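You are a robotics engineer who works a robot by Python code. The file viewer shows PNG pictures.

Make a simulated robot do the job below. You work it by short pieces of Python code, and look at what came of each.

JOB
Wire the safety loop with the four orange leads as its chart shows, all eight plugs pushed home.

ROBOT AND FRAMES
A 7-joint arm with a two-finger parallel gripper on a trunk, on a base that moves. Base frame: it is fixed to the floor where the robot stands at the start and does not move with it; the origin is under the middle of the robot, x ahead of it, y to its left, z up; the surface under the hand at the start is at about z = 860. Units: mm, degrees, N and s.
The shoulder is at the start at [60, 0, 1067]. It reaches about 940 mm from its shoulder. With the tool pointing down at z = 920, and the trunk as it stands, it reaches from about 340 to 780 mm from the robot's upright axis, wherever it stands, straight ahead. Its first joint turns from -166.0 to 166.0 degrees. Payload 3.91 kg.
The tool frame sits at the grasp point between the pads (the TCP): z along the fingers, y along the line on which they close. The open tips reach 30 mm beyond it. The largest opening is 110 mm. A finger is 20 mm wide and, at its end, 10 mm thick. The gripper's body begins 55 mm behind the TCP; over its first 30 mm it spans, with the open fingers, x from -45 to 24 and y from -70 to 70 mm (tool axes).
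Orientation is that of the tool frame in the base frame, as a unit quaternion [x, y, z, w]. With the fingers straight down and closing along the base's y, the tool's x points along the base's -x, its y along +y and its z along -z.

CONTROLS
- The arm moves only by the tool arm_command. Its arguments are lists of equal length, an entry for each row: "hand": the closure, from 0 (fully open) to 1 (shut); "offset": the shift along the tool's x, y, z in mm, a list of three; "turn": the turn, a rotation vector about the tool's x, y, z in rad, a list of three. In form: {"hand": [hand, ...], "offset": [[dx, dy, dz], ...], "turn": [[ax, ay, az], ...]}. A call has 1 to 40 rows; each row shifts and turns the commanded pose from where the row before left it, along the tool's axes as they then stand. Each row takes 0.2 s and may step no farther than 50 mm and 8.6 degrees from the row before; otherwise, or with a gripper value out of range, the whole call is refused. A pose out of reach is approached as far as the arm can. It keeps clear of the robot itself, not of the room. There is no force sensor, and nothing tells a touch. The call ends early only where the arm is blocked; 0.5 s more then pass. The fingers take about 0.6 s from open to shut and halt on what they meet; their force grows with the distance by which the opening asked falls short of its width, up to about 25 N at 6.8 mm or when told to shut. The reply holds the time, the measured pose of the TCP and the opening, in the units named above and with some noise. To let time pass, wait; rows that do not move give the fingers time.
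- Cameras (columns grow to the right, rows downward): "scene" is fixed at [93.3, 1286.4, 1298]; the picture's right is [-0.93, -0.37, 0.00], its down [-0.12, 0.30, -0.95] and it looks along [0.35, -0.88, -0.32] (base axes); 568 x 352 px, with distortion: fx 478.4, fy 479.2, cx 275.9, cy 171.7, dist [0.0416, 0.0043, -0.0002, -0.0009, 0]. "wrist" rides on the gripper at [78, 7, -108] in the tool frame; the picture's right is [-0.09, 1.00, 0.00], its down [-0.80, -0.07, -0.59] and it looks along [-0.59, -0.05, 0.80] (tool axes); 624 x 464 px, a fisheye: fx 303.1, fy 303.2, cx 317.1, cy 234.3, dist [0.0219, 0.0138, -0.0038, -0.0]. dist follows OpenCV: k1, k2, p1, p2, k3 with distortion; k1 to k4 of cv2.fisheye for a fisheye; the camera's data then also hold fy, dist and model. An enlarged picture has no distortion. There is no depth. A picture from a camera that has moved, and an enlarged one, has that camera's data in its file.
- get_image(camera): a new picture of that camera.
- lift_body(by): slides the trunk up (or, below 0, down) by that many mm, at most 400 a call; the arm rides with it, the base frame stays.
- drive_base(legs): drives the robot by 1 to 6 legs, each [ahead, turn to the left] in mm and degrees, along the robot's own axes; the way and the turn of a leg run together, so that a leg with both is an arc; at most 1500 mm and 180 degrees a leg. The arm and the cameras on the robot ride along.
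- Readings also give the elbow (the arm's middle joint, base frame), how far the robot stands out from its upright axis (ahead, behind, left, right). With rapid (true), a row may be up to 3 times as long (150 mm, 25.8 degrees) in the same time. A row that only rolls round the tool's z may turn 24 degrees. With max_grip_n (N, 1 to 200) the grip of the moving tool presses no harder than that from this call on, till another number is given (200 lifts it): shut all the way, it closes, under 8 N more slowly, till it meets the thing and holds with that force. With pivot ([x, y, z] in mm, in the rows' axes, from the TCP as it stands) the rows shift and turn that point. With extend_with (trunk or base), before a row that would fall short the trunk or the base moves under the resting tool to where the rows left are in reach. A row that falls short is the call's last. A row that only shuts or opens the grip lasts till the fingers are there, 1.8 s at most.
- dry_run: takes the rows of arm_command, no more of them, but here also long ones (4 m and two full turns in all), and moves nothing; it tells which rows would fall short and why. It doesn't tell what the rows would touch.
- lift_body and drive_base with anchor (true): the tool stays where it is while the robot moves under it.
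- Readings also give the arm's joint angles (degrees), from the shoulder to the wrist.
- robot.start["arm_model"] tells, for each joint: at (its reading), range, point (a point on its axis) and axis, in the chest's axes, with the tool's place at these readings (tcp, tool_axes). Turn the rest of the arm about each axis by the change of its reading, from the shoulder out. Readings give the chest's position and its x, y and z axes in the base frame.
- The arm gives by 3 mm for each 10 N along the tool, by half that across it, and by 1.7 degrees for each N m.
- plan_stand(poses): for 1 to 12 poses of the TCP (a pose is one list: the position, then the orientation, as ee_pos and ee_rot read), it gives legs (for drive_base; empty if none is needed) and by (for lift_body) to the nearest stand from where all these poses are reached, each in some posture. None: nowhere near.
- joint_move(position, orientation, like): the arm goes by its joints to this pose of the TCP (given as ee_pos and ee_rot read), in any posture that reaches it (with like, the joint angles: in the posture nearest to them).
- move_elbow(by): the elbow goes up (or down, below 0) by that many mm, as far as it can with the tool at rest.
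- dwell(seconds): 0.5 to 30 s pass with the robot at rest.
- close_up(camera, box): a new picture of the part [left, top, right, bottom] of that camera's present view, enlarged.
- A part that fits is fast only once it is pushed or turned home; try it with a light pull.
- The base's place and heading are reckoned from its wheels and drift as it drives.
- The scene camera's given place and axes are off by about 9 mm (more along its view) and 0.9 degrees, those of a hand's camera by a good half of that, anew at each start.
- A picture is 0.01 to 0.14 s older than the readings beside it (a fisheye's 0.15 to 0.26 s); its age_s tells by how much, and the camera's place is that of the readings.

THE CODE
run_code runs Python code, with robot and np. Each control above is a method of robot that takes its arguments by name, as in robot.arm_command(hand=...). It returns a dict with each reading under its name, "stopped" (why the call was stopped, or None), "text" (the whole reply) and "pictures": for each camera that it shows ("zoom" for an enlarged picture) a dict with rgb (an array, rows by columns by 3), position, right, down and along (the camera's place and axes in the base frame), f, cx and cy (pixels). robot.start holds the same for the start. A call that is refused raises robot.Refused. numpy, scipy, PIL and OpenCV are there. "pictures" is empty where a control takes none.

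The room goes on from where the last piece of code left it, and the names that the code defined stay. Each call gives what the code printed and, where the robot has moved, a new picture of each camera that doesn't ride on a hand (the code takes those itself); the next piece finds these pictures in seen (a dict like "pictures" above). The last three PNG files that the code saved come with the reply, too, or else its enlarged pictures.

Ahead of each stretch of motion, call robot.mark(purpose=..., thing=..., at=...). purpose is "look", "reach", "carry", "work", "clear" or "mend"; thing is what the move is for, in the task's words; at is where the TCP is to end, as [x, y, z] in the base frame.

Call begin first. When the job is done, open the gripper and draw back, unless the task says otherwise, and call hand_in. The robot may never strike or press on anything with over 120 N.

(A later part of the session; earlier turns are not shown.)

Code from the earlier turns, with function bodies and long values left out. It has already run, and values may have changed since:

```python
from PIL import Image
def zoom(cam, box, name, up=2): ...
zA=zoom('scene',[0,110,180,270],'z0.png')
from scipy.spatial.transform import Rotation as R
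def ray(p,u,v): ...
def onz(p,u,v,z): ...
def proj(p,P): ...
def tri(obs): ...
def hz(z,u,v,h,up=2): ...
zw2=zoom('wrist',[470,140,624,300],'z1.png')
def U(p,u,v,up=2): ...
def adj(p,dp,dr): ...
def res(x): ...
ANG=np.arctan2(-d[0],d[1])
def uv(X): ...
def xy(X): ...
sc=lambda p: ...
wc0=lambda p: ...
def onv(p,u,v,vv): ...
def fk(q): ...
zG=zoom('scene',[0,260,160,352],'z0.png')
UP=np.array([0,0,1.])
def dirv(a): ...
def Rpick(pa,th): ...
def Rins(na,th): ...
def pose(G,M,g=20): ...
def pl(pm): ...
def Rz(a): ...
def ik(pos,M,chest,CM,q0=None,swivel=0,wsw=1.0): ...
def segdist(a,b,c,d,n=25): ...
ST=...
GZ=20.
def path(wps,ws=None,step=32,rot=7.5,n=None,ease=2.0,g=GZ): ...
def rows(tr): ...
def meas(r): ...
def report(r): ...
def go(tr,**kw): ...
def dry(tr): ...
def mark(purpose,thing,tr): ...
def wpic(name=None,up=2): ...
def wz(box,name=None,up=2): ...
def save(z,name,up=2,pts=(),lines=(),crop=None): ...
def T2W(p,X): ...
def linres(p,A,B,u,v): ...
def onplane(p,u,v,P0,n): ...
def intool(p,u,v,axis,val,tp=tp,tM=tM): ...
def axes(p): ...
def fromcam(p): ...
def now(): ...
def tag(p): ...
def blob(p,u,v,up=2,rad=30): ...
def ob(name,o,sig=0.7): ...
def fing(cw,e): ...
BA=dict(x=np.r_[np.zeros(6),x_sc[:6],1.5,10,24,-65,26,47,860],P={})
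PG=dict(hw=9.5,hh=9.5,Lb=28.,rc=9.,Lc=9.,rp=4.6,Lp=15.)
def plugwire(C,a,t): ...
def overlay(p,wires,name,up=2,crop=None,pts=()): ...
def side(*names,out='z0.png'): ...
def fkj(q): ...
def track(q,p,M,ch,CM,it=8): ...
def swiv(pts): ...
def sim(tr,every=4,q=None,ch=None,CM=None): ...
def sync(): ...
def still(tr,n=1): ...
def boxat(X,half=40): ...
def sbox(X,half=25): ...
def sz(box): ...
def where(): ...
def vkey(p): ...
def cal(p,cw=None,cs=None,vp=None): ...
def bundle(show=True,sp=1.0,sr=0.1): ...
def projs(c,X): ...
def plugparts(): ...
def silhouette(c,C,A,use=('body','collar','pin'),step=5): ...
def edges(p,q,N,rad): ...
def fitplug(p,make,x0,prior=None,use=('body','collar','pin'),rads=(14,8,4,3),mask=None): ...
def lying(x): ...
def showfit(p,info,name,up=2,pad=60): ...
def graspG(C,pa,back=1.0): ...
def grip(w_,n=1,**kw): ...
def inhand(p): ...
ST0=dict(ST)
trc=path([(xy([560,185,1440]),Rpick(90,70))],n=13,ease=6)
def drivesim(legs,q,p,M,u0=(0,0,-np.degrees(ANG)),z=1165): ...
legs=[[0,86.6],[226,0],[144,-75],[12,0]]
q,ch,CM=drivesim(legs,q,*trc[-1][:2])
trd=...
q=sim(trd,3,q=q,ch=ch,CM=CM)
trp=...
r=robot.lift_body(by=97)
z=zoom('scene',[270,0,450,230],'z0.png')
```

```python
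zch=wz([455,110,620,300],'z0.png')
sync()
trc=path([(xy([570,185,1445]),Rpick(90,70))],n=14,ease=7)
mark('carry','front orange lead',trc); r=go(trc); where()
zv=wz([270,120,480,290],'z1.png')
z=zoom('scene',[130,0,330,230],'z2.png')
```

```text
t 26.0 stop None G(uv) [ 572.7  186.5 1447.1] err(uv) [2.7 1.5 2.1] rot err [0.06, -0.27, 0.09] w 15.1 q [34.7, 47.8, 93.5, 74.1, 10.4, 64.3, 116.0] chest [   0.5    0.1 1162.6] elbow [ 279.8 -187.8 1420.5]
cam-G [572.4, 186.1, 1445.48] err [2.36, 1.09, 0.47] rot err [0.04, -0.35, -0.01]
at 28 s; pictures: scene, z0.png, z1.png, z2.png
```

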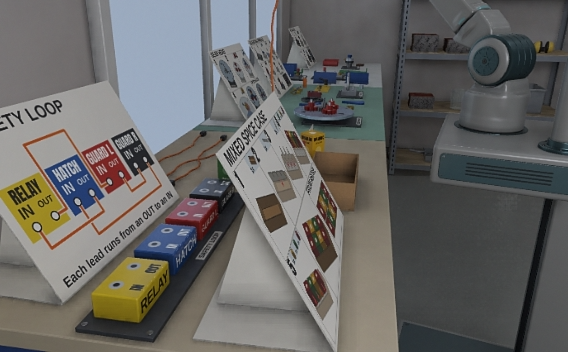

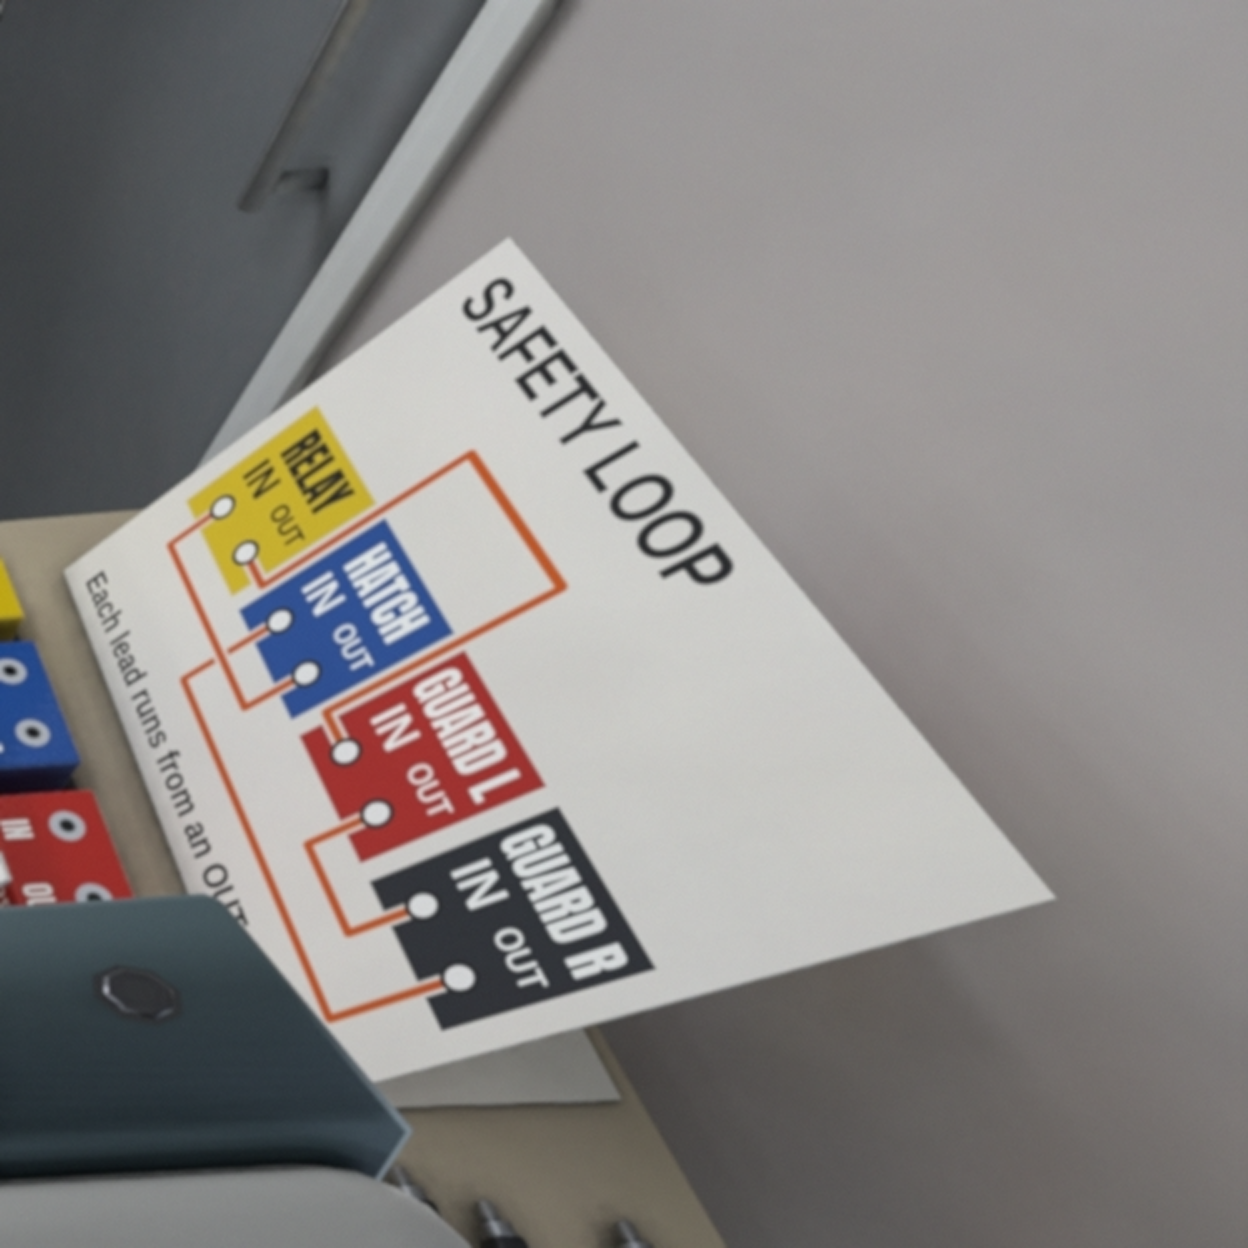

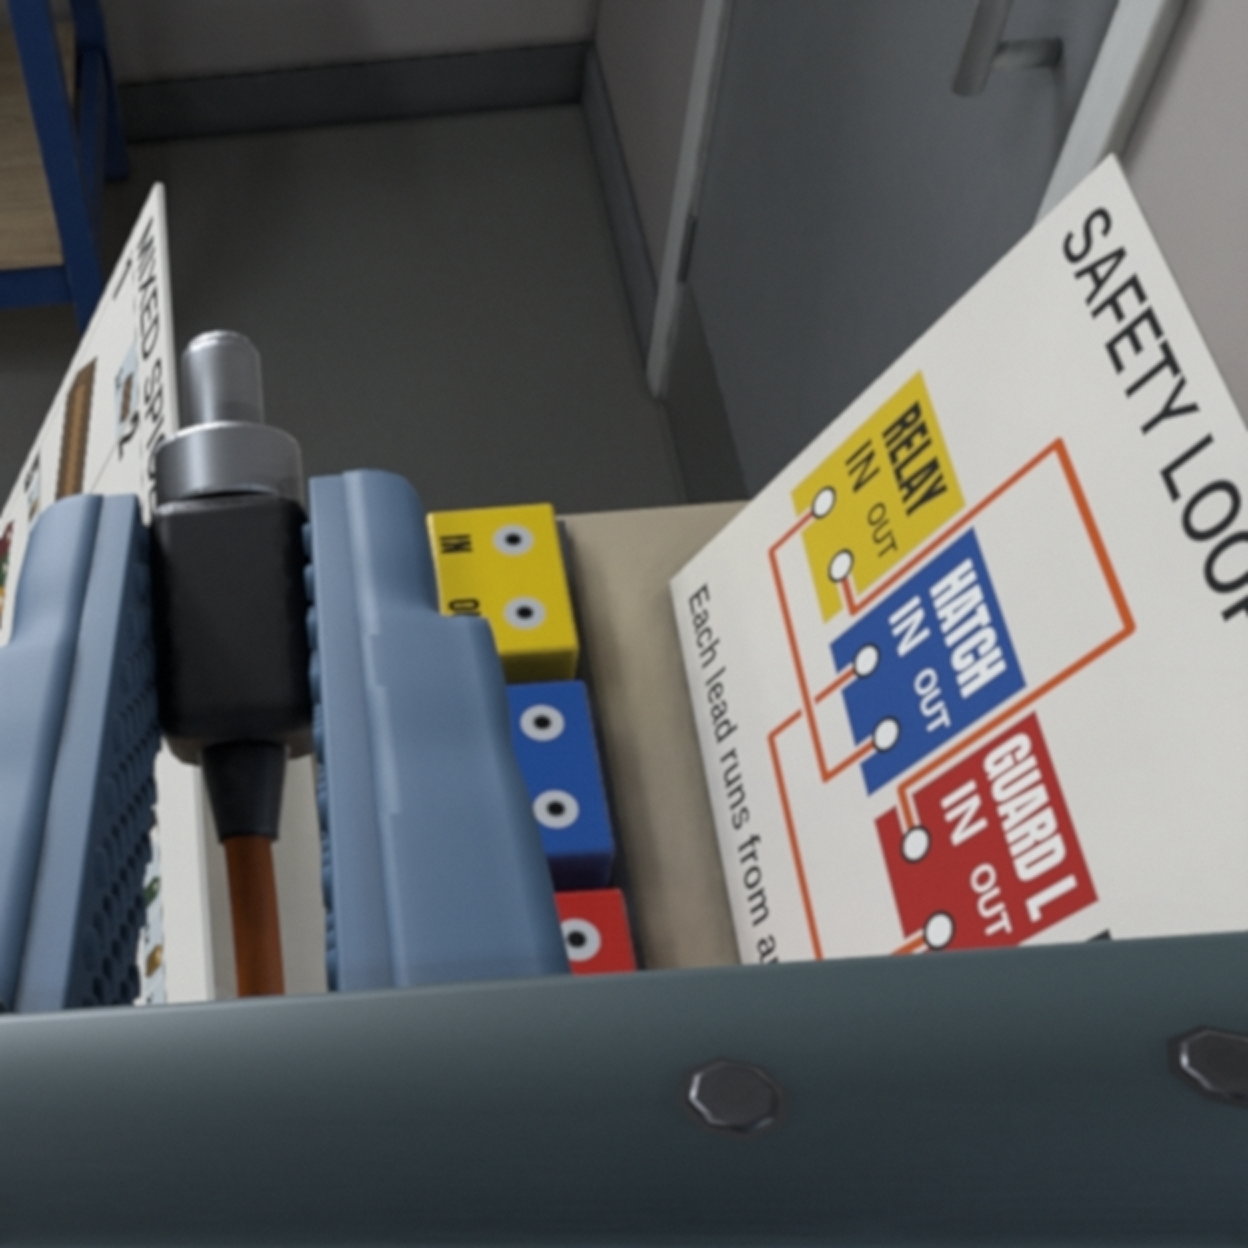

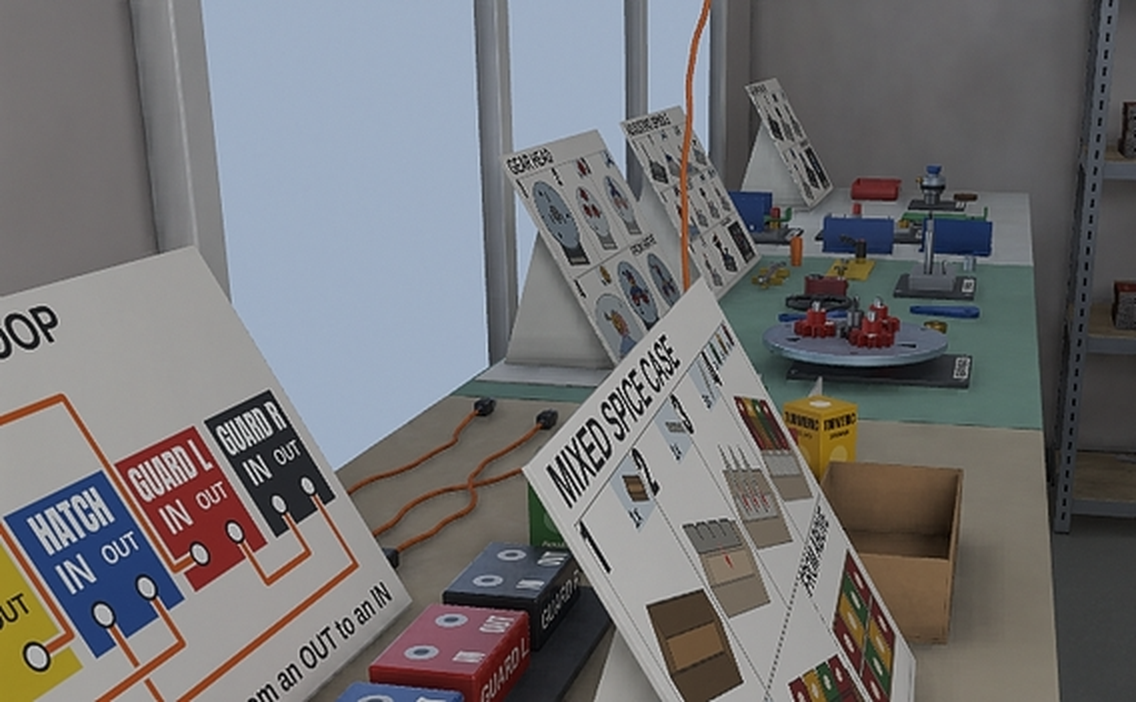

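```python
for k,L in dict(spTop=[U(zv,158,183),U(z,523,468)],lpTopN=[U(zch,510,237),U(zv,1113,153)],lpTopF=[U(zch,1055,897),U(z,190,247)],
   Rin=[U(zv,513,540),U(zG,820,201)],Rout=[U(zv,524,612),U(zG,943,68)],Hin=[U(zv,542,722),U(zch,10,670)],Hout=[U(zv,556,808),U(zch,32,733)],GLin=[U(zv,577,939),U(zch,67,826),U(zA,880,456)],
   GLout=[U(zA,924,409),U(zch,93,899)],cGRo=[U(zch,459,977)],cGRi=[U(zch,423,906)],lpBotN=[U(zv,670,582),U(zch,65,572),U(zG,440,330)],
   cRin=[U(zv,823,502),U(zch,223,507),U(zA,251,511)],cHout=[U(zv,886,734),U(zch,306,673),U(zA,486,361)]).items():
    for o in L: ob(k,o,1.0)
s=bundle(['GRout','GRin','GLout','GLin','Hout','Hin','Rout','Rin','spTop','lpTopN','lpTopF','lpBotN','chartcorner','boxcorner','boxfar'])
print('spice far top',onv(*U(cal(z),702,275),uv(BA['P']['spTop'])[1]-455))
print([uv(hz(cal(zG),*q,907)) for q in [(643,262),(975,300),(903,5)]], [uv(hz(cal(zG),*q,868)) for q in [(533,505),(1085,585)]])
print([uv(hz(cal(zw2),*q,907)) for q in [(805,368),(738,528),(1150,288),(1057,457)]],[uv(hz(cal(zw2),*q,950)) for q in [(493,657),(645,616),(668,512),(495,550)]])
print('back near plugs',[uv(hz(cal(zw2),*q,868)) for q in [(480,708),(555,695),(410,776),(485,764),(355,874),(423,864)]])
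```

```text
cost 24.76724981898294 316 w [-3.   2.6 -3.2] [-0.07, -0.2, 0.28] sd [0.3 0.2 0.6] [0.07, 0.13, 0.09] 
s [  3.  -19.8  -9.9] [0.37, 0.66, 1.39] e [  1.7   9.5  23.4 -64.1  25.1  45.7] table 860.1386030446453 0.9989810479165749
view [ 334.  -221.6 1323.5] [ 0.2  0.1 -0.3] [0.0, 0.0, 0.02]
view [ 578.4   92.5 1563. ] [-0.2 -0.1  0.1] [-0.02, 0.01, 0.03]
view [ 329.5   89.2 1560.9] [ 0.8 -0.1  0.4] [-0.04, -0.09, -0.0]
view [ 203.5  458.2 1158.3] [-1.2  1.  -0.3] [0.05, 0.02, -0.02]
view [ 331.5  521.  1043.8] [ 0.2 -0.6  0.3] [0.02, 0.02, -0.06]
GRout [685.3 260.1 907.5] [[0.2, 0.1], [0.0, 0.1]]
GRin [685.1 311.5 907.8] [[-0.0, -0.0], [-0.0, -0.0]]
Hout [685.  507.9 907.9] [[-0.1, 0.2], [0.2, 0.0], [-0.3, 0.3], [0.3, -0.2]]
Hin [685.2 560.2 907.9] [[-0.4, -0.2], [0.0, -0.3], [-0.1, -0.1], [-0.1, 0.3]]
chartcorner [764.1 263.  864.1] [[-0.3, 0.2], [-0.2, -0.3]]
boxcorner [368.9 244.3 924.9] [[1.1, 0.1], [0.2, 0.7]]
boxfar [368.5  23.8 924.7] [[-0.4, -0.1], [-0.1, -0.2]]
spTop [ 519.6  717.2 1123.9] [[0.1, -0.0], [0.1, 0.0]]
lpTopN [ 925.   676.1 1125.7] [[0.0, 0.4], [-0.0, -0.3]]
lpTopF [ 917.1  258.9 1122.2] [[0.2, -0.3], [0.5, 0.6]]
Rin [685.1 683.6 907.5] [[-0.3, 0.2], [-0.1, -0.0]]
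Rout [684.9 632.2 907.9] [[-0.2, 0.1], [-0.1, -0.0]]
GLin [685.3 436.2 907.4] [[0.0, 0.1], [0.2, -0.3], [0.2, 0.1]]
GLout [684.6 384.2 907.8] [[0.3, 0.2], [0.4, -0.2]]
lpBotN [776.  682.3 863.8] [[0.0, 0.3], [-0.6, -0.0], [-0.1, -0.1]]
spice far top [ 544.   262.2 1119.2]
[array([707.9, 709.3, 907. ]), array([640.1, 707.7, 907. ]), array([706.6, 608.1, 907. ])] [array([720.7, 734.4, 868. ]), array([608.8, 734.4, 868. ])]
[array([640.6, 233.7, 907. ]), array([706.9, 234.3, 907. ]), array([642.2, 335. , 907. ]), array([707.4, 336.7, 907. ])] [array([704.5, 120.3, 950. ]), array([700.5, 168.6, 950. ]), array([655. , 162.6, 950. ]), array([654.2, 109.6, 950. ])]
back near plugs [array([814.8, 195.8, 868. ]), array([816.5, 227.2, 868. ]), array([850.8, 173.3, 868. ]), array([853. , 206.4, 868. ]), array([915.5, 160.1, 868. ]), array([917.9, 192.3, 868. ])]
at 28 s; pictures: none, as the robot has not moved
```

```python
SOCK={k:xy([685.1,v_,907.8]) for k,v_ in dict(GRout=260,GRin=311.8,GLout=384.2,GLin=436.1,Hout=508,Hin=560.1,Rout=632.1,Rin=683.8).items()}
SPT=[xy([544,262,1121]),xy([520,717,1124])]
robot.mark(purpose='carry',thing='front orange lead',at=[float(a) for a in ST['p']])
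r=robot.drive_base(legs=[[0,86.7],[224,0],[150,-75]],anchor=True); print(r['text']); report(r); where()
print(uv([*r['robot x, y, heading'][:2],0]), r['robot x, y, heading'][2]-np.degrees(ANG))
z=zoom('scene',[280,60,500,260],'z0.png')
```

```text
time: 56.1
ee_pos: [527.5, 280.5, 1454.3]
ee_rot: [0.519, 0.634, 0.363, -0.444]
grip_width: 15.0
joint angles: [93.7, 53.2, 106.7, 84.2, 17.4, 94.6, 106.3]
elbow: [236.4, 48.4, 1400.2]
trunk travel left (down, up): [-609.0, 1.0]
robot x, y, heading: [105.4, 331.4, 10.6]
stands out: [461.0, 259.0, 270.0, 394.0]
chest position: [106.9, 330.6, 1164.0]
chest axes: [[0.9825, 0.1863, -0.0001], [-0.1863, 0.9825, 0.0001], [0.0002, -0.0001, 1.0]]
t 56.1 stop None G(uv) [ 573.2  187.4 1447.5] err(uv) [3.2 2.4 2.5] rot err [-0.02, 0.03, -0.19] w 15.0 q [93.7, 53.2, 106.7, 84.2, 17.4, 94.6, 106.3] chest [ 171.2  302.3 1164. ] elbow [ 241.3   -0.2 1400.2]
cam-G [573.6, 187.83, 1444.99] err [3.51, 2.82, -0.05] rot err [0.14, 0.1, -0.31]
[169.9 303.4   0. ] -1.0098872390111353
at 57 s; pictures: scene, z0.png
```

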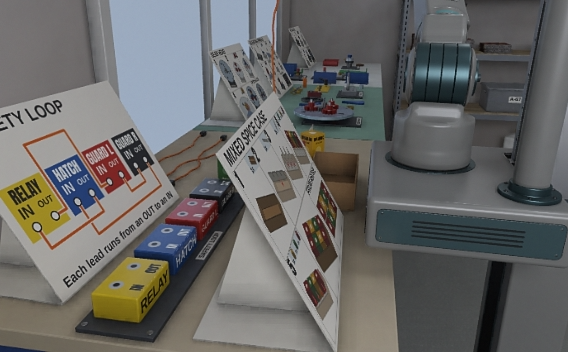

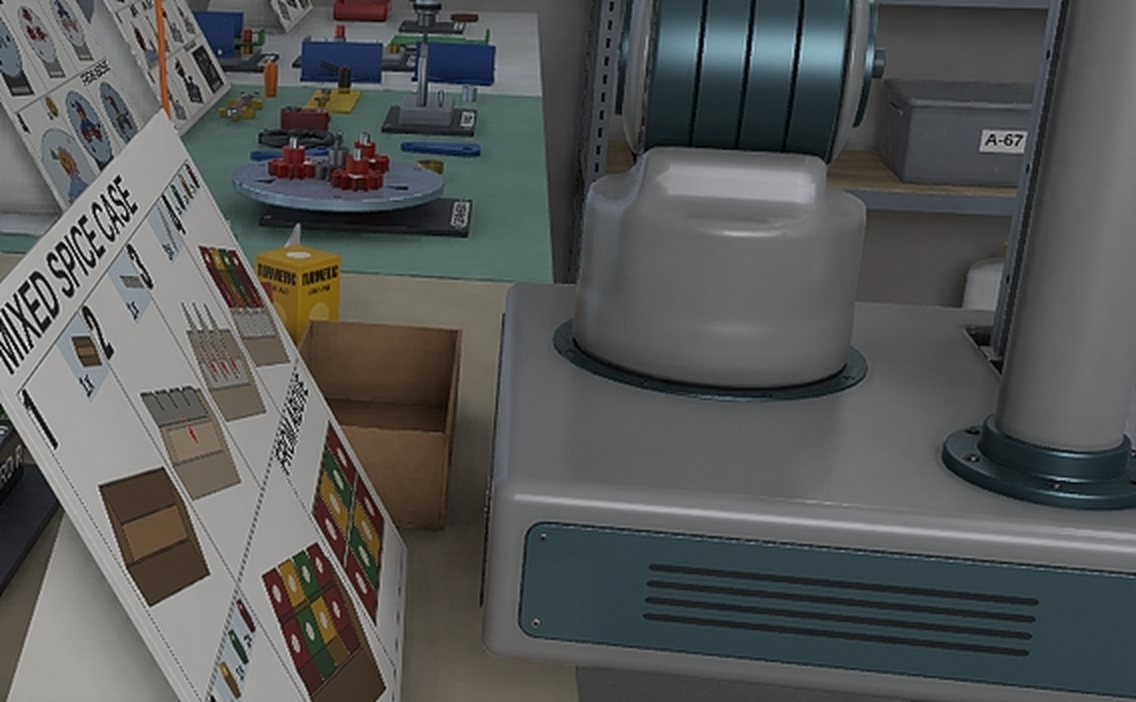

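```python
zv2=wz([270,120,480,290])
c=cal(zv2); 
names=['Rin','Rout','Hin','Hout','GLin','spTop','lpTopN','lpBotN','cRin','cHout']
save(zv2,'z0.png',pts=[proj(c,BA['P'][k]) for k in names])
print({k:(proj(c,BA['P'][k])*2+.5).round(0).tolist() for k in names})
for q in [(485,650),(510,285)]: print(onv(*U(cal(z),*q),520 if q[0]==485 else 193))
```

```text
{'Rin': [513.0, 543.0], 'Rout': [525.0, 615.0], 'Hin': [544.0, 725.0], 'Hout': [558.0, 812.0], 'GLin': [581.0, 943.0], 'spTop': [154.0, 189.0], 'lpTopN': [1112.0, 149.0], 'lpBotN': [672.0, 584.0], 'cRin': [824.0, 502.0], 'cHout': [890.0, 734.0]}
[339.7 520.  923.2]
[ 337.6  193.  1006. ]
at 57 s; pictures: z0.png
```

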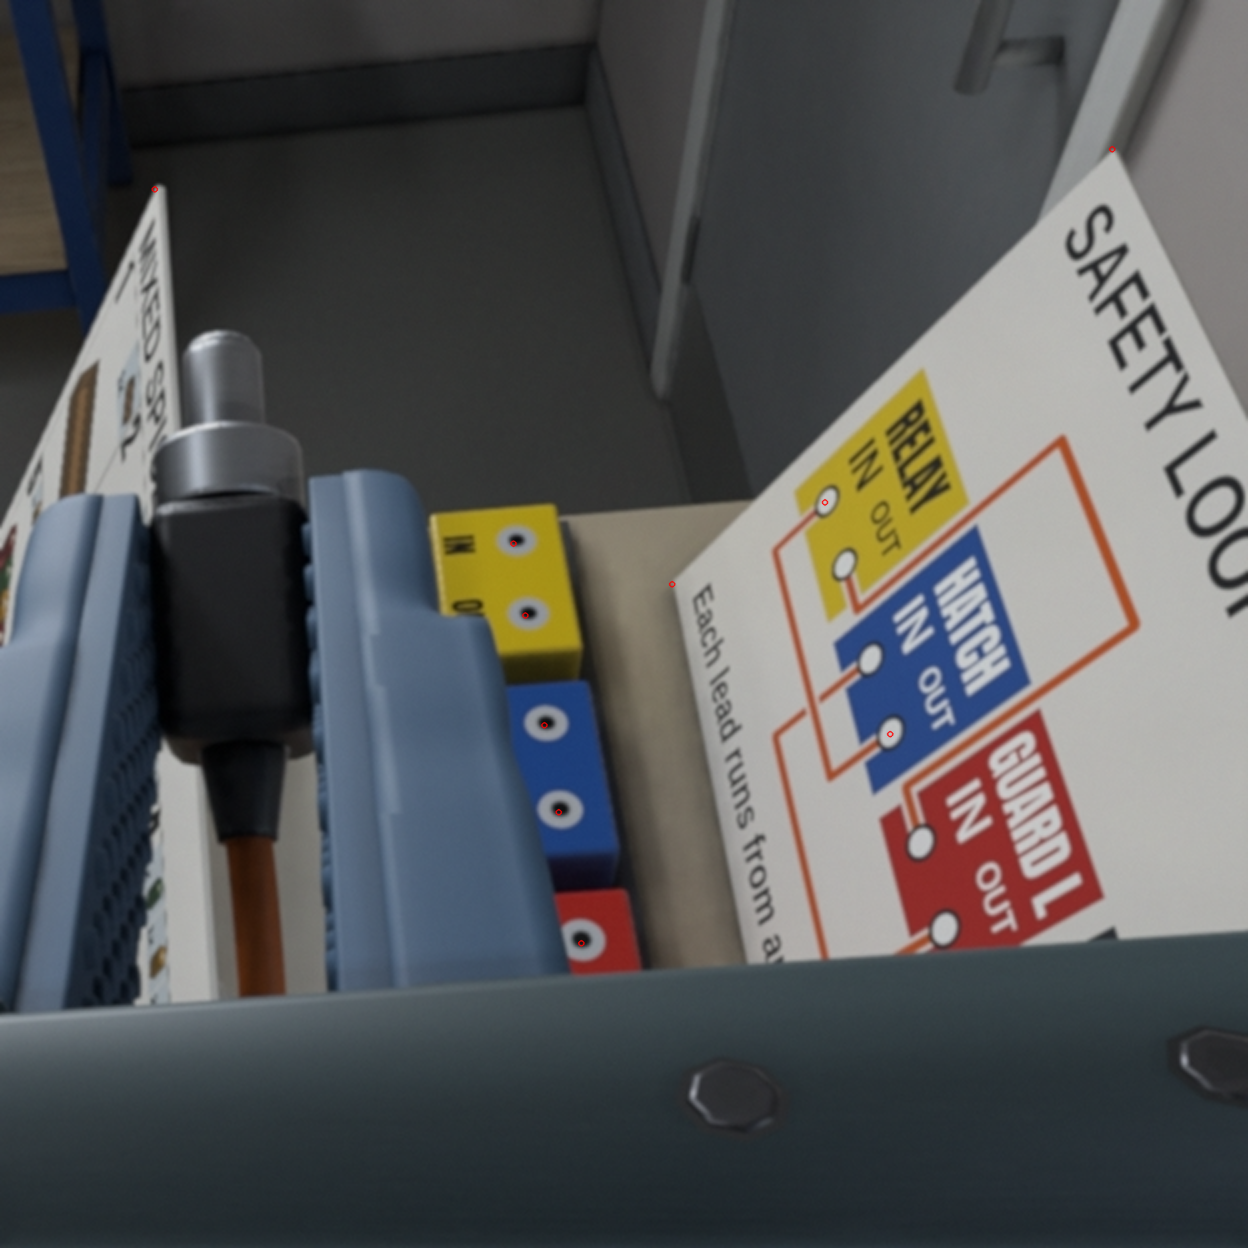

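```python
sync()
tr=path([(xy([640,230,1442]),Rpick(90,66)),(xy([668,318,1390]),Rpick(90,58))],n=16,ease=8)
sim(tr,5); mark('carry','front orange lead',tr); r=go(tr); where()
z=zoom('scene',[170,90,290,220],'z0.png')
z1=zoom('scene',[130,0,330,230],'z1.png')
```

```text
0 G [ 575.  189. 1445.] q [ 93.  53. 106.  84.  17.  94. 106.] e 0.0 d 592 sw 74 wr [ 575.  -23. 1522.] cam [ 582.   95. 1562.] fore 473 hand 345
5 G [ 628.  215. 1443.] q [ 83.  51. 102.  78.  15.  93. 107.] e 0.0 d 615 sw 71 wr [ 628.    8. 1530.] cam [ 635.  128. 1565.] fore 455 hand 347
10 G [ 659.  282. 1418.] q [ 77.  47.  99.  82.  12.  86. 107.] e 0.0 d 601 sw 65 wr [ 659.   84. 1526.] cam [ 666.  207. 1548.] fore 429 hand 327
15 G [ 668.  318. 1390.] q [ 75.  45.  98.  87.  10.  80. 106.] e 0.0 d 583 sw 61 wr [ 668.  127. 1509.] cam [ 675.  251. 1524.] fore 409 hand 306
t 60.4 stop None G(uv) [ 668.   320.1 1392.6] err(uv) [-0.   2.   2.6] rot err [0.09, -0.33, 0.19] w 15.0 q [75.1, 45.3, 98.1, 86.6, 10.1, 79.8, 106.0] chest [ 170.9  302.3 1164.1] elbow [ 331.3   53.5 1431.5]
cam-G [665.28, 320.1, 1390.73] err [-2.73, 2.07, 0.69] rot err [0.15, -0.19, 0.07]
at 61 s; pictures: scene, z0.png, z1.png
```

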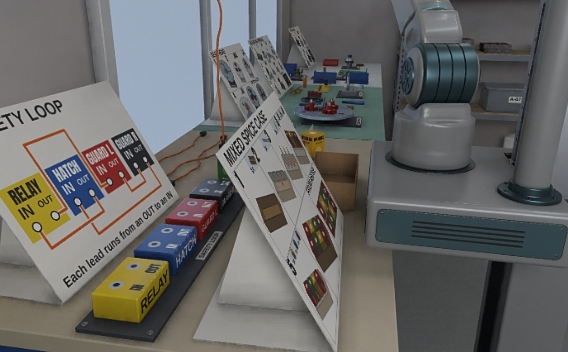

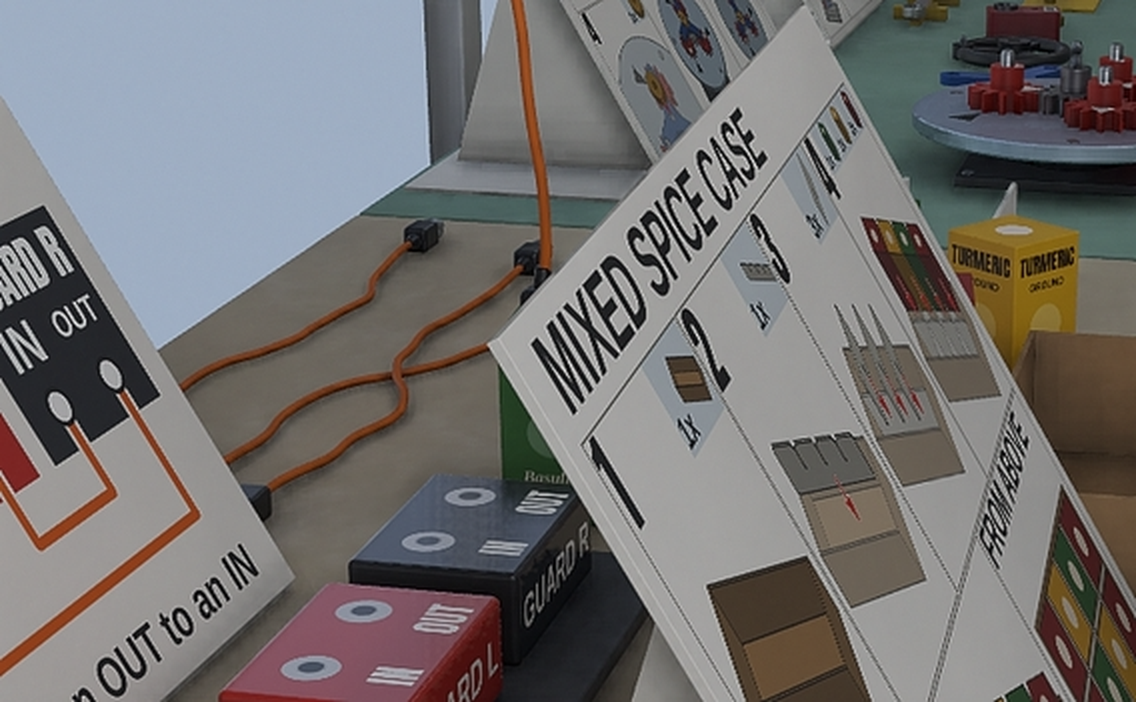

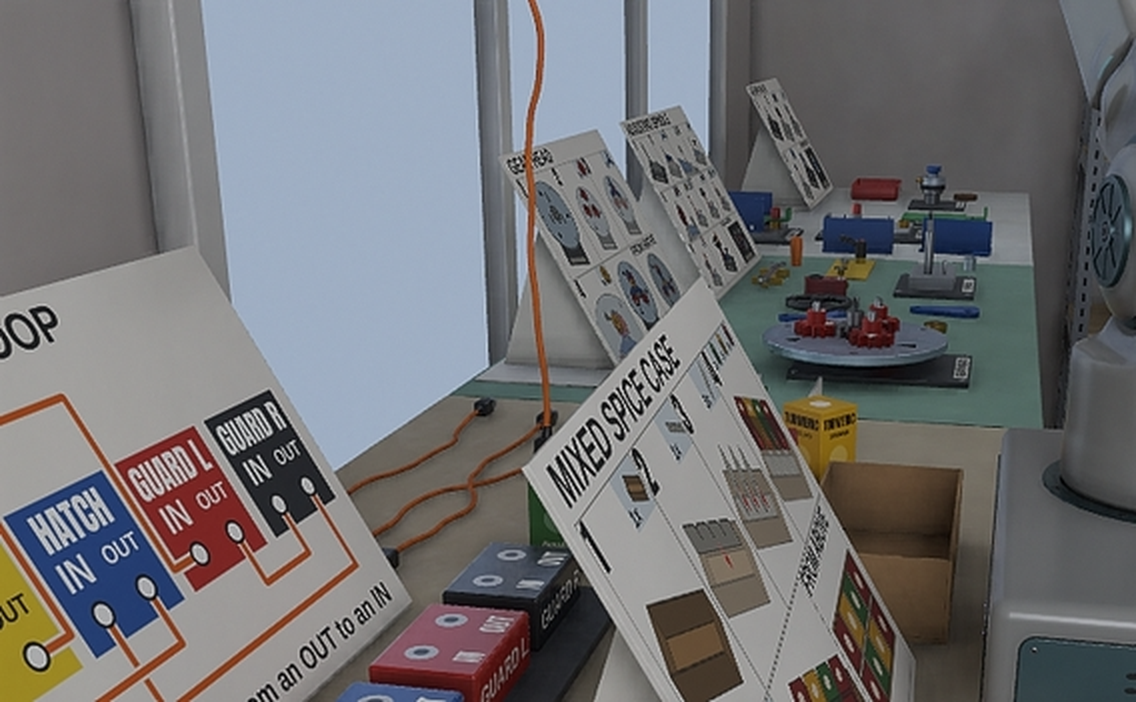

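```python
for vv in (240,260,280,300): print(vv,onv(*U(cal(z),544,268),vv),[onv(*U(cal(z1),*q),vv)[[0,2]] for q in [(533,0),(540,50),(530,140),(534,250),(544,370)]])
ST['pic']=None; now(); Image.fromarray(ST['pic']['rgb']).resize((1248,928)).save('z0.png')
```

```text
240 [ 656.6  240.  1002.4] [array([ 662.9, 1291.1]), array([ 659.1, 1259.9]), array([ 667.9, 1201.8]), array([ 667.5, 1127.7]), array([ 662.8, 1042.8])]
260 [ 650.3  260.  1008.3] [array([ 656.5, 1291. ]), array([ 652.7, 1260.5]), array([ 661.4, 1203.5]), array([ 661., 1131.]), array([ 656.5, 1047.8])]
280 [ 644.1  280.  1014.1] [array([ 650.1, 1291. ]), array([ 646.4, 1261. ]), array([ 654.9, 1205.3]), array([ 654.5, 1134.2]), array([ 650.1, 1052.8])]
300 [ 637.8  300.  1019.9] [array([ 643.7, 1290.9]), array([ 640.1, 1261.6]), array([ 648.4, 1207. ]), array([ 648. , 1137.5]), array([ 643.7, 1057.8])]
at 61 s; pictures: z0.png
```

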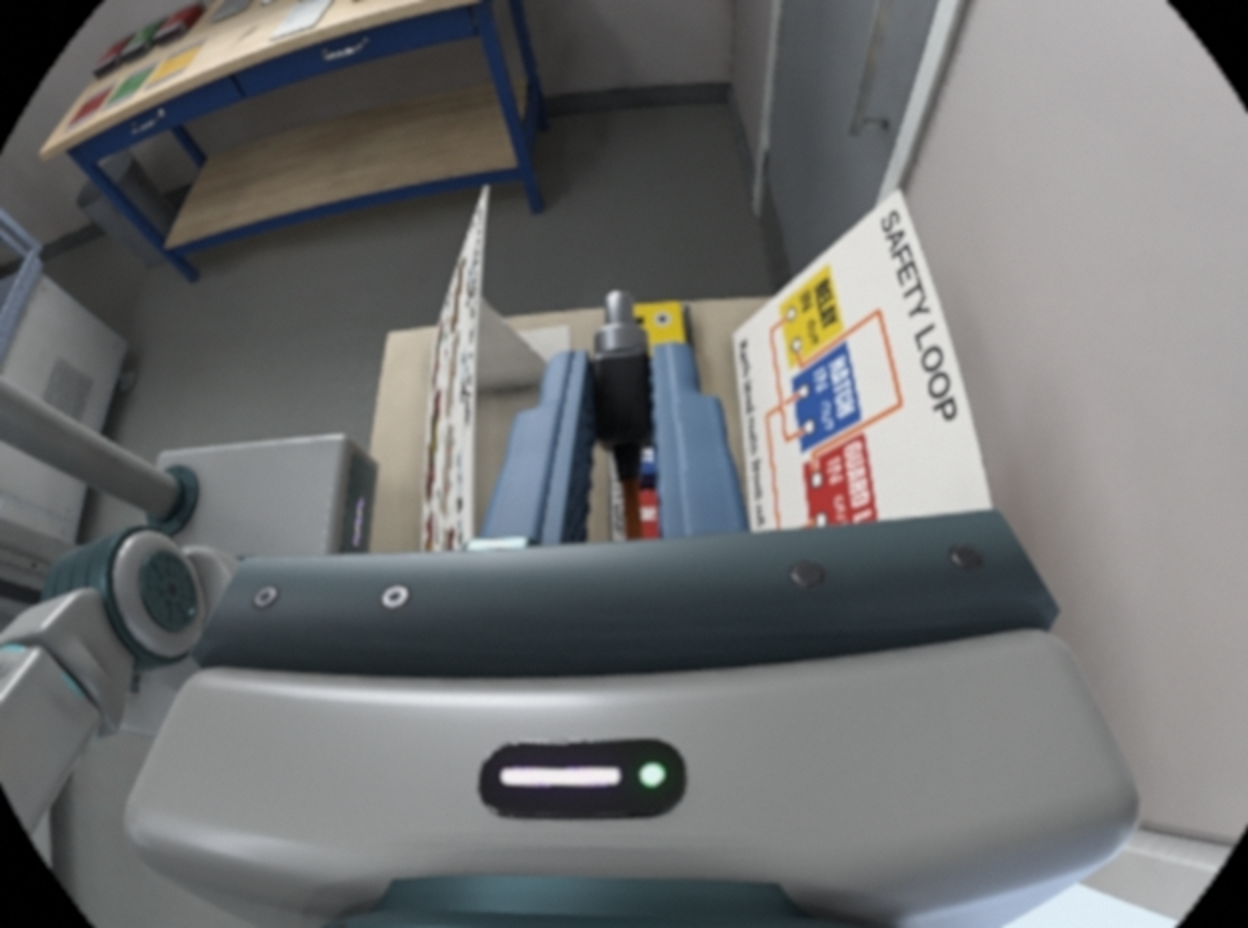

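```python
sync()
tr=path([(xy([686,338,1346]),Rpick(90,56))],n=8,ease=4)
mark('carry','front orange lead',tr); r=go(tr); where()
z=zoom('scene',[180,140,260,210],'z0.png')
```

```text
t 63.3 stop None G(uv) [ 689.6  337.5 1347.2] err(uv) [ 3.7 -0.5  1.2] rot err [-0.04, -0.08, 0.3] w 15.0 q [70.8, 46.0, 93.1, 89.5, 7.8, 75.1, 103.6] chest [ 171.3  302.4 1164.1] elbow [ 352.4   55.1 1430.2]
cam-G [688.36, 335.19, 1345.19] err [2.37, -2.82, -0.83] rot err [0.07, -0.12, 0.14]
at 64 s; pictures: scene, z0.png
```

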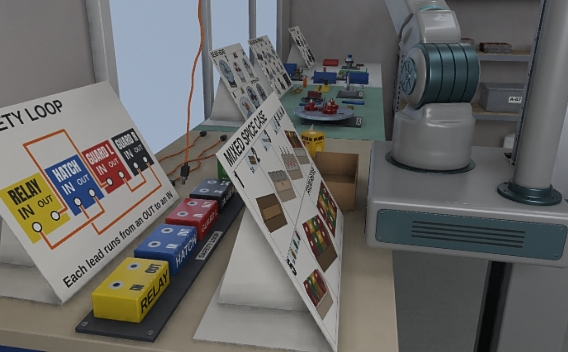

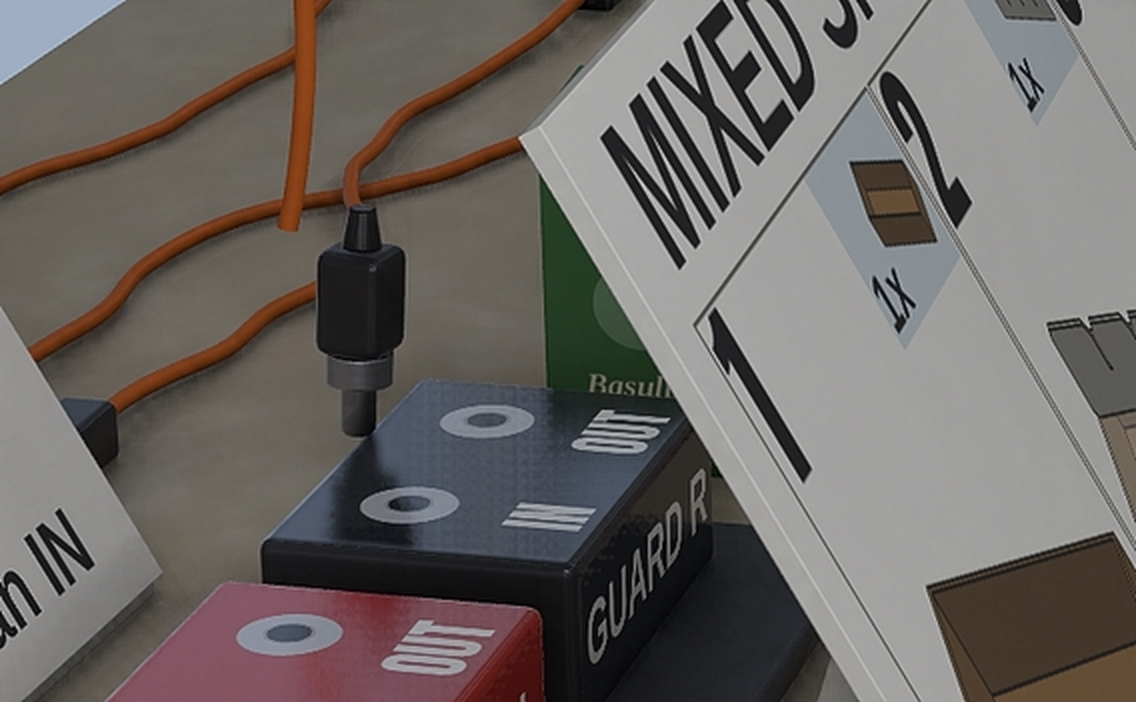

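```python
import time
ims=[]
for i in range(8):
    r=robot.close_up(camera='scene',box=[170,145,250,205]); z=r['pictures']['zoom']; ims.append(z); print(r['text'][:80].replace('\n',' | '),r.get('taken'),z['age_s'])
Image.fromarray(np.vstack([np.hstack([a['rgb'][:,60:420] for a in ims[:4]]),np.hstack([a['rgb'][:,60:420] for a in ims[4:]])])).save('z0.png')
```

```text
5.86 times; it has an f, cx and cy of its own None 0.053
5.86 times; it has an f, cx and cy of its own None 0.11
5.86 times; it has an f, cx and cy of its own None 0.1
5.86 times; it has an f, cx and cy of its own None 0.08
5.86 times; it has an f, cx and cy of its own None 0.071
5.86 times; it has an f, cx and cy of its own None 0.071
5.86 times; it has an f, cx and cy of its own None 0.061
5.86 times; it has an f, cx and cy of its own None 0.052
at 68 s; pictures: z0.png
```

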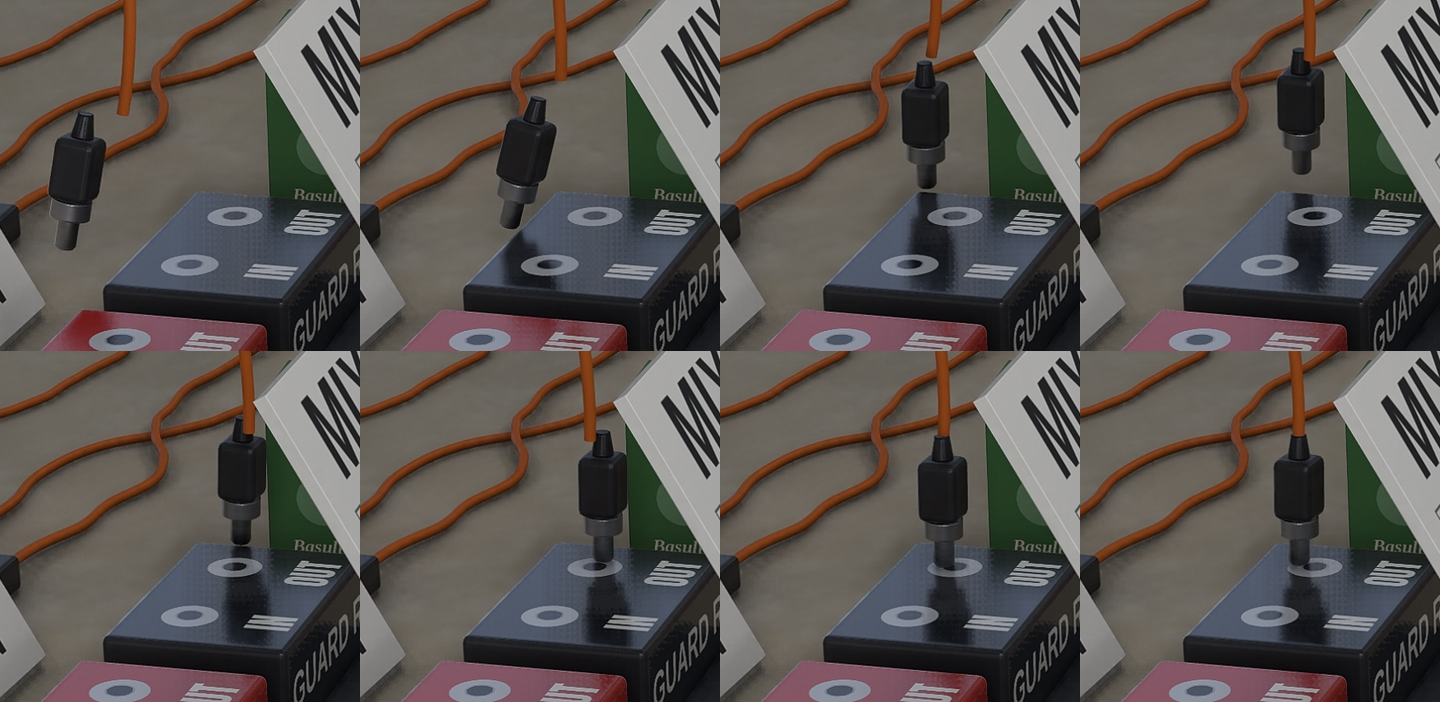

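```python
ims=[]
for i in range(4):
    r=robot.dwell(seconds=0.5); z=sz([170,145,250,205]); ims.append(z); print(r['time'])
Image.fromarray(np.hstack([a['rgb'][:,60:420] for a in ims])).save('z0.png')
z=zoom('scene',[190,155,240,200],'z1.png')
```

```text
70.2
70.8
71.3
71.8
at 72 s; pictures: scene, z0.png, z1.png
```

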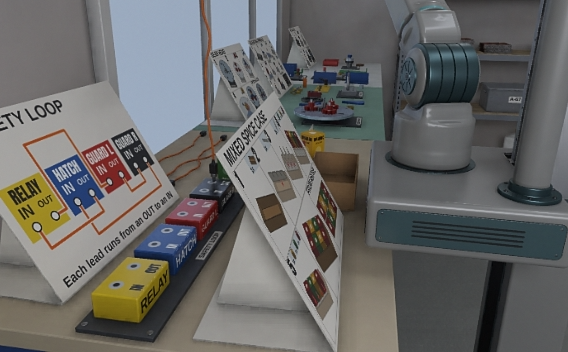

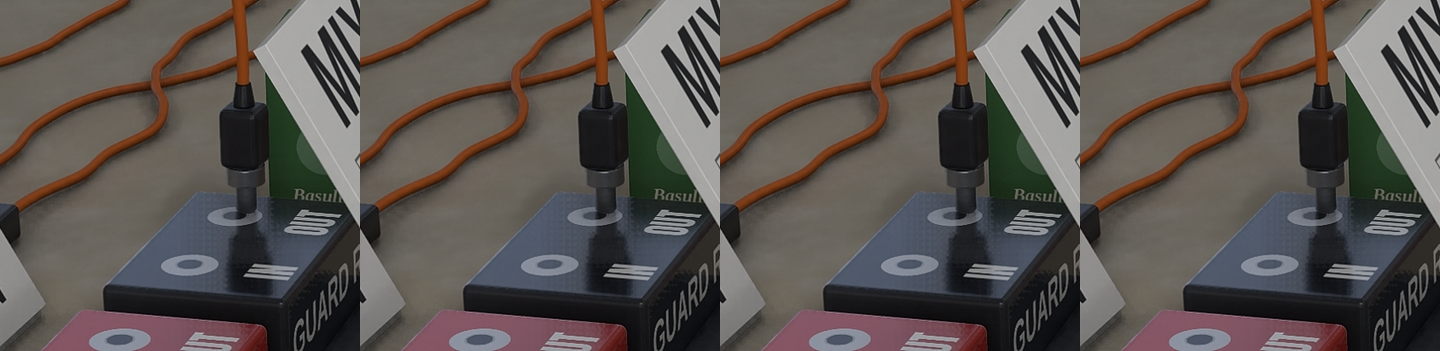

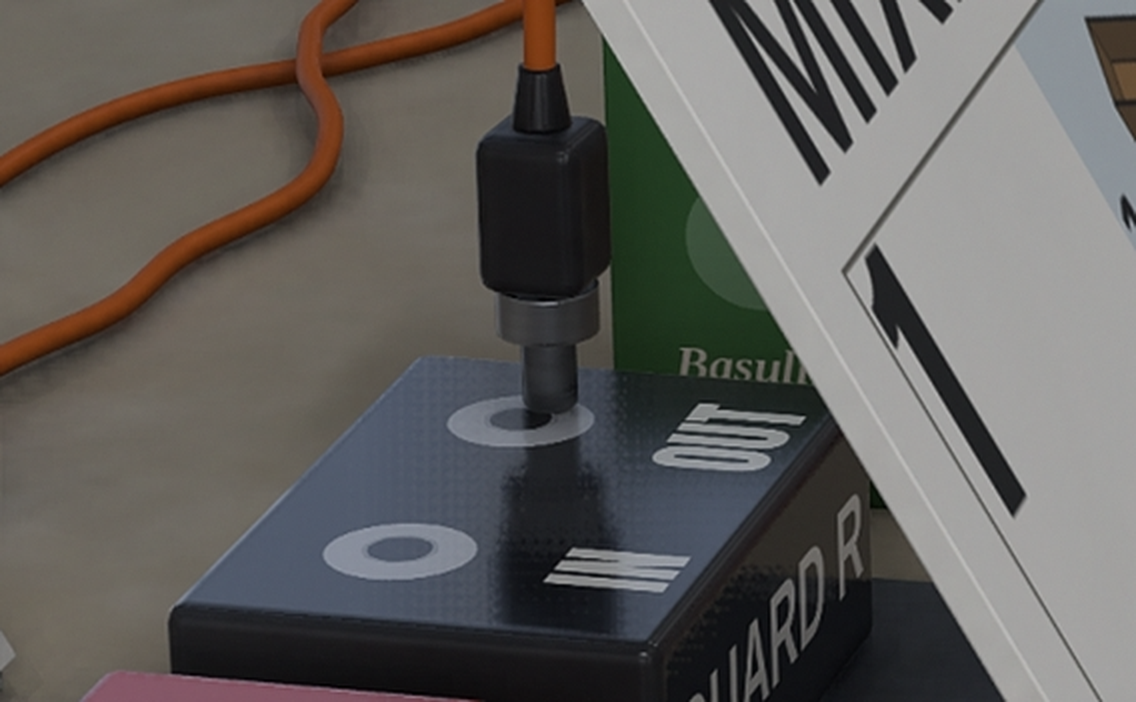

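```python
def inh(xh):
    t=np.radians(xh[3]); a=np.array([np.cos(t),0,np.sin(t)]); top=np.array([np.sin(t),0,-np.cos(t)])
    A=np.c_[a,np.cross(top,a),top]@R.from_euler('zx',xh[4:6],degrees=True).as_matrix()
    return np.array(xh[:3]),A
LT=PG['Lb']/2+PG['Lc']+PG['Lp']
def inspose(sock,h,na,xh):
    """grasp point and orientation that put the pin's tip h above the socket, the plug upright"""
    c,A=inh(xh); n=dirv(na); M=np.c_[-UP,np.cross(n,-UP),n]@A.T
    tip=c+LT*A[:,0]; return np.array(sock)+UP*h-M@tip+GZ*M[:,2],M
xh1=np.array([-4.0,-0.17,24.3,49.3,0,0])
sync()
tr=still(path([(xy([682,470,1205]),Rpick(90,42)),(xy([682,595,1075]),Rpick(90,5)),inspose(SOCK['Rin'],28,90,xh1)],step=27,rot=6,ease=4))
sim(tr,4); dry(tr)
```

```text
0 G [ 688.  338. 1342.] q [ 71.  46.  93.  90.   8.  74. 103.] e 0.0 d 569 sw 58 wr [ 688.  152. 1469.] cam [ 695.  276. 1479.] fore 377 hand 275
4 G [ 685.  395. 1283.] q [ 67.  44.  90. 100.   5.  63. 104.] e 0.0 d 529 sw 53 wr [ 685.  220. 1424.] cam [ 692.  344. 1424.] fore 331 hand 228
8 G [ 682.  466. 1210.] q [ 55.  40.  82. 107.   1.  51. 108.] e 0.0 d 498 sw 44 wr [ 682.  313. 1375.] cam [ 689.  436. 1357.] fore 287 hand 180
12 G [ 681.  540. 1133.] q [ 28.  34.  63. 105. -11.  47. 123.] e 0.0 d 504 sw 32 wr [ 681.  446. 1338.] cam [ 688.  557. 1282.] fore 261 hand 154
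16 G [ 682.  605. 1065.] q [ -5.  39.  43.  94. -29.  58. 146.] e 0.0 d 555 sw 26 wr [ 682.  601. 1290.] cam [ 689.  680. 1194.] fore 228 hand 156
20 G [ 684.  656. 1008.] q [-27.  54.  32.  73. -39.  80. 155.] e 0.0 d 631 sw 25 wr [ 684.  739. 1217.] cam [ 691.  775. 1098.] fore 184 hand 163
24 G [685. 688. 969.] q [-41.  71.  25.  48. -45. 101. 152.] e 0.0 d 698 sw 23 wr [ 685.  832. 1142.] cam [ 692.  830. 1018.] fore 124 hand 182
26 G [685. 690. 968.] q [-42.  72.  24.  46. -45. 102. 152.] e 0.0 d 702 sw 23 wr [ 685.  836. 1138.] cam [ 692.  832. 1014.] fore 119 hand 184
27 rows: every row is in reach
at 72 s; pictures: scene
```

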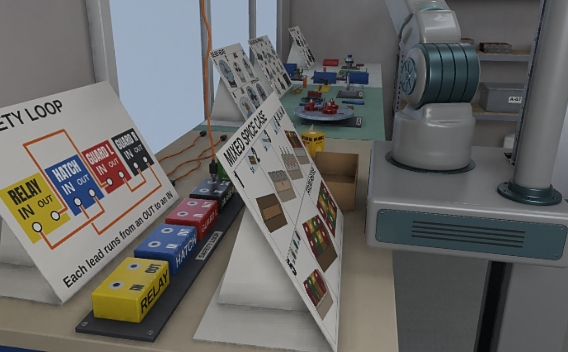

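```python
mark('carry','front orange lead, first plug to RELAY IN',tr); r=go(tr); where()
z=zoom('scene',[40,110,280,330],'z0.png')
zi=wz([240,60,390,230],'z1.png')
```

```text
t 77.4 stop None G(uv) [684.4 689.9 966.6] err(uv) [-0.8  0.4 -1. ] rot err [-0.18, 0.27, -0.2] w 15.0 q [-42.1, 72.0, 23.2, 45.7, -44.0, 101.8, 151.6] chest [ 170.3  303.3 1164.3] elbow [ 500.7  559.7 1246.6]
cam-G [683.39, 689.82, 966.58] err [-1.8, 0.28, -1.04] rot err [-0.35, 0.13, -0.19]
at 78 s; pictures: scene, z0.png, z1.png
```

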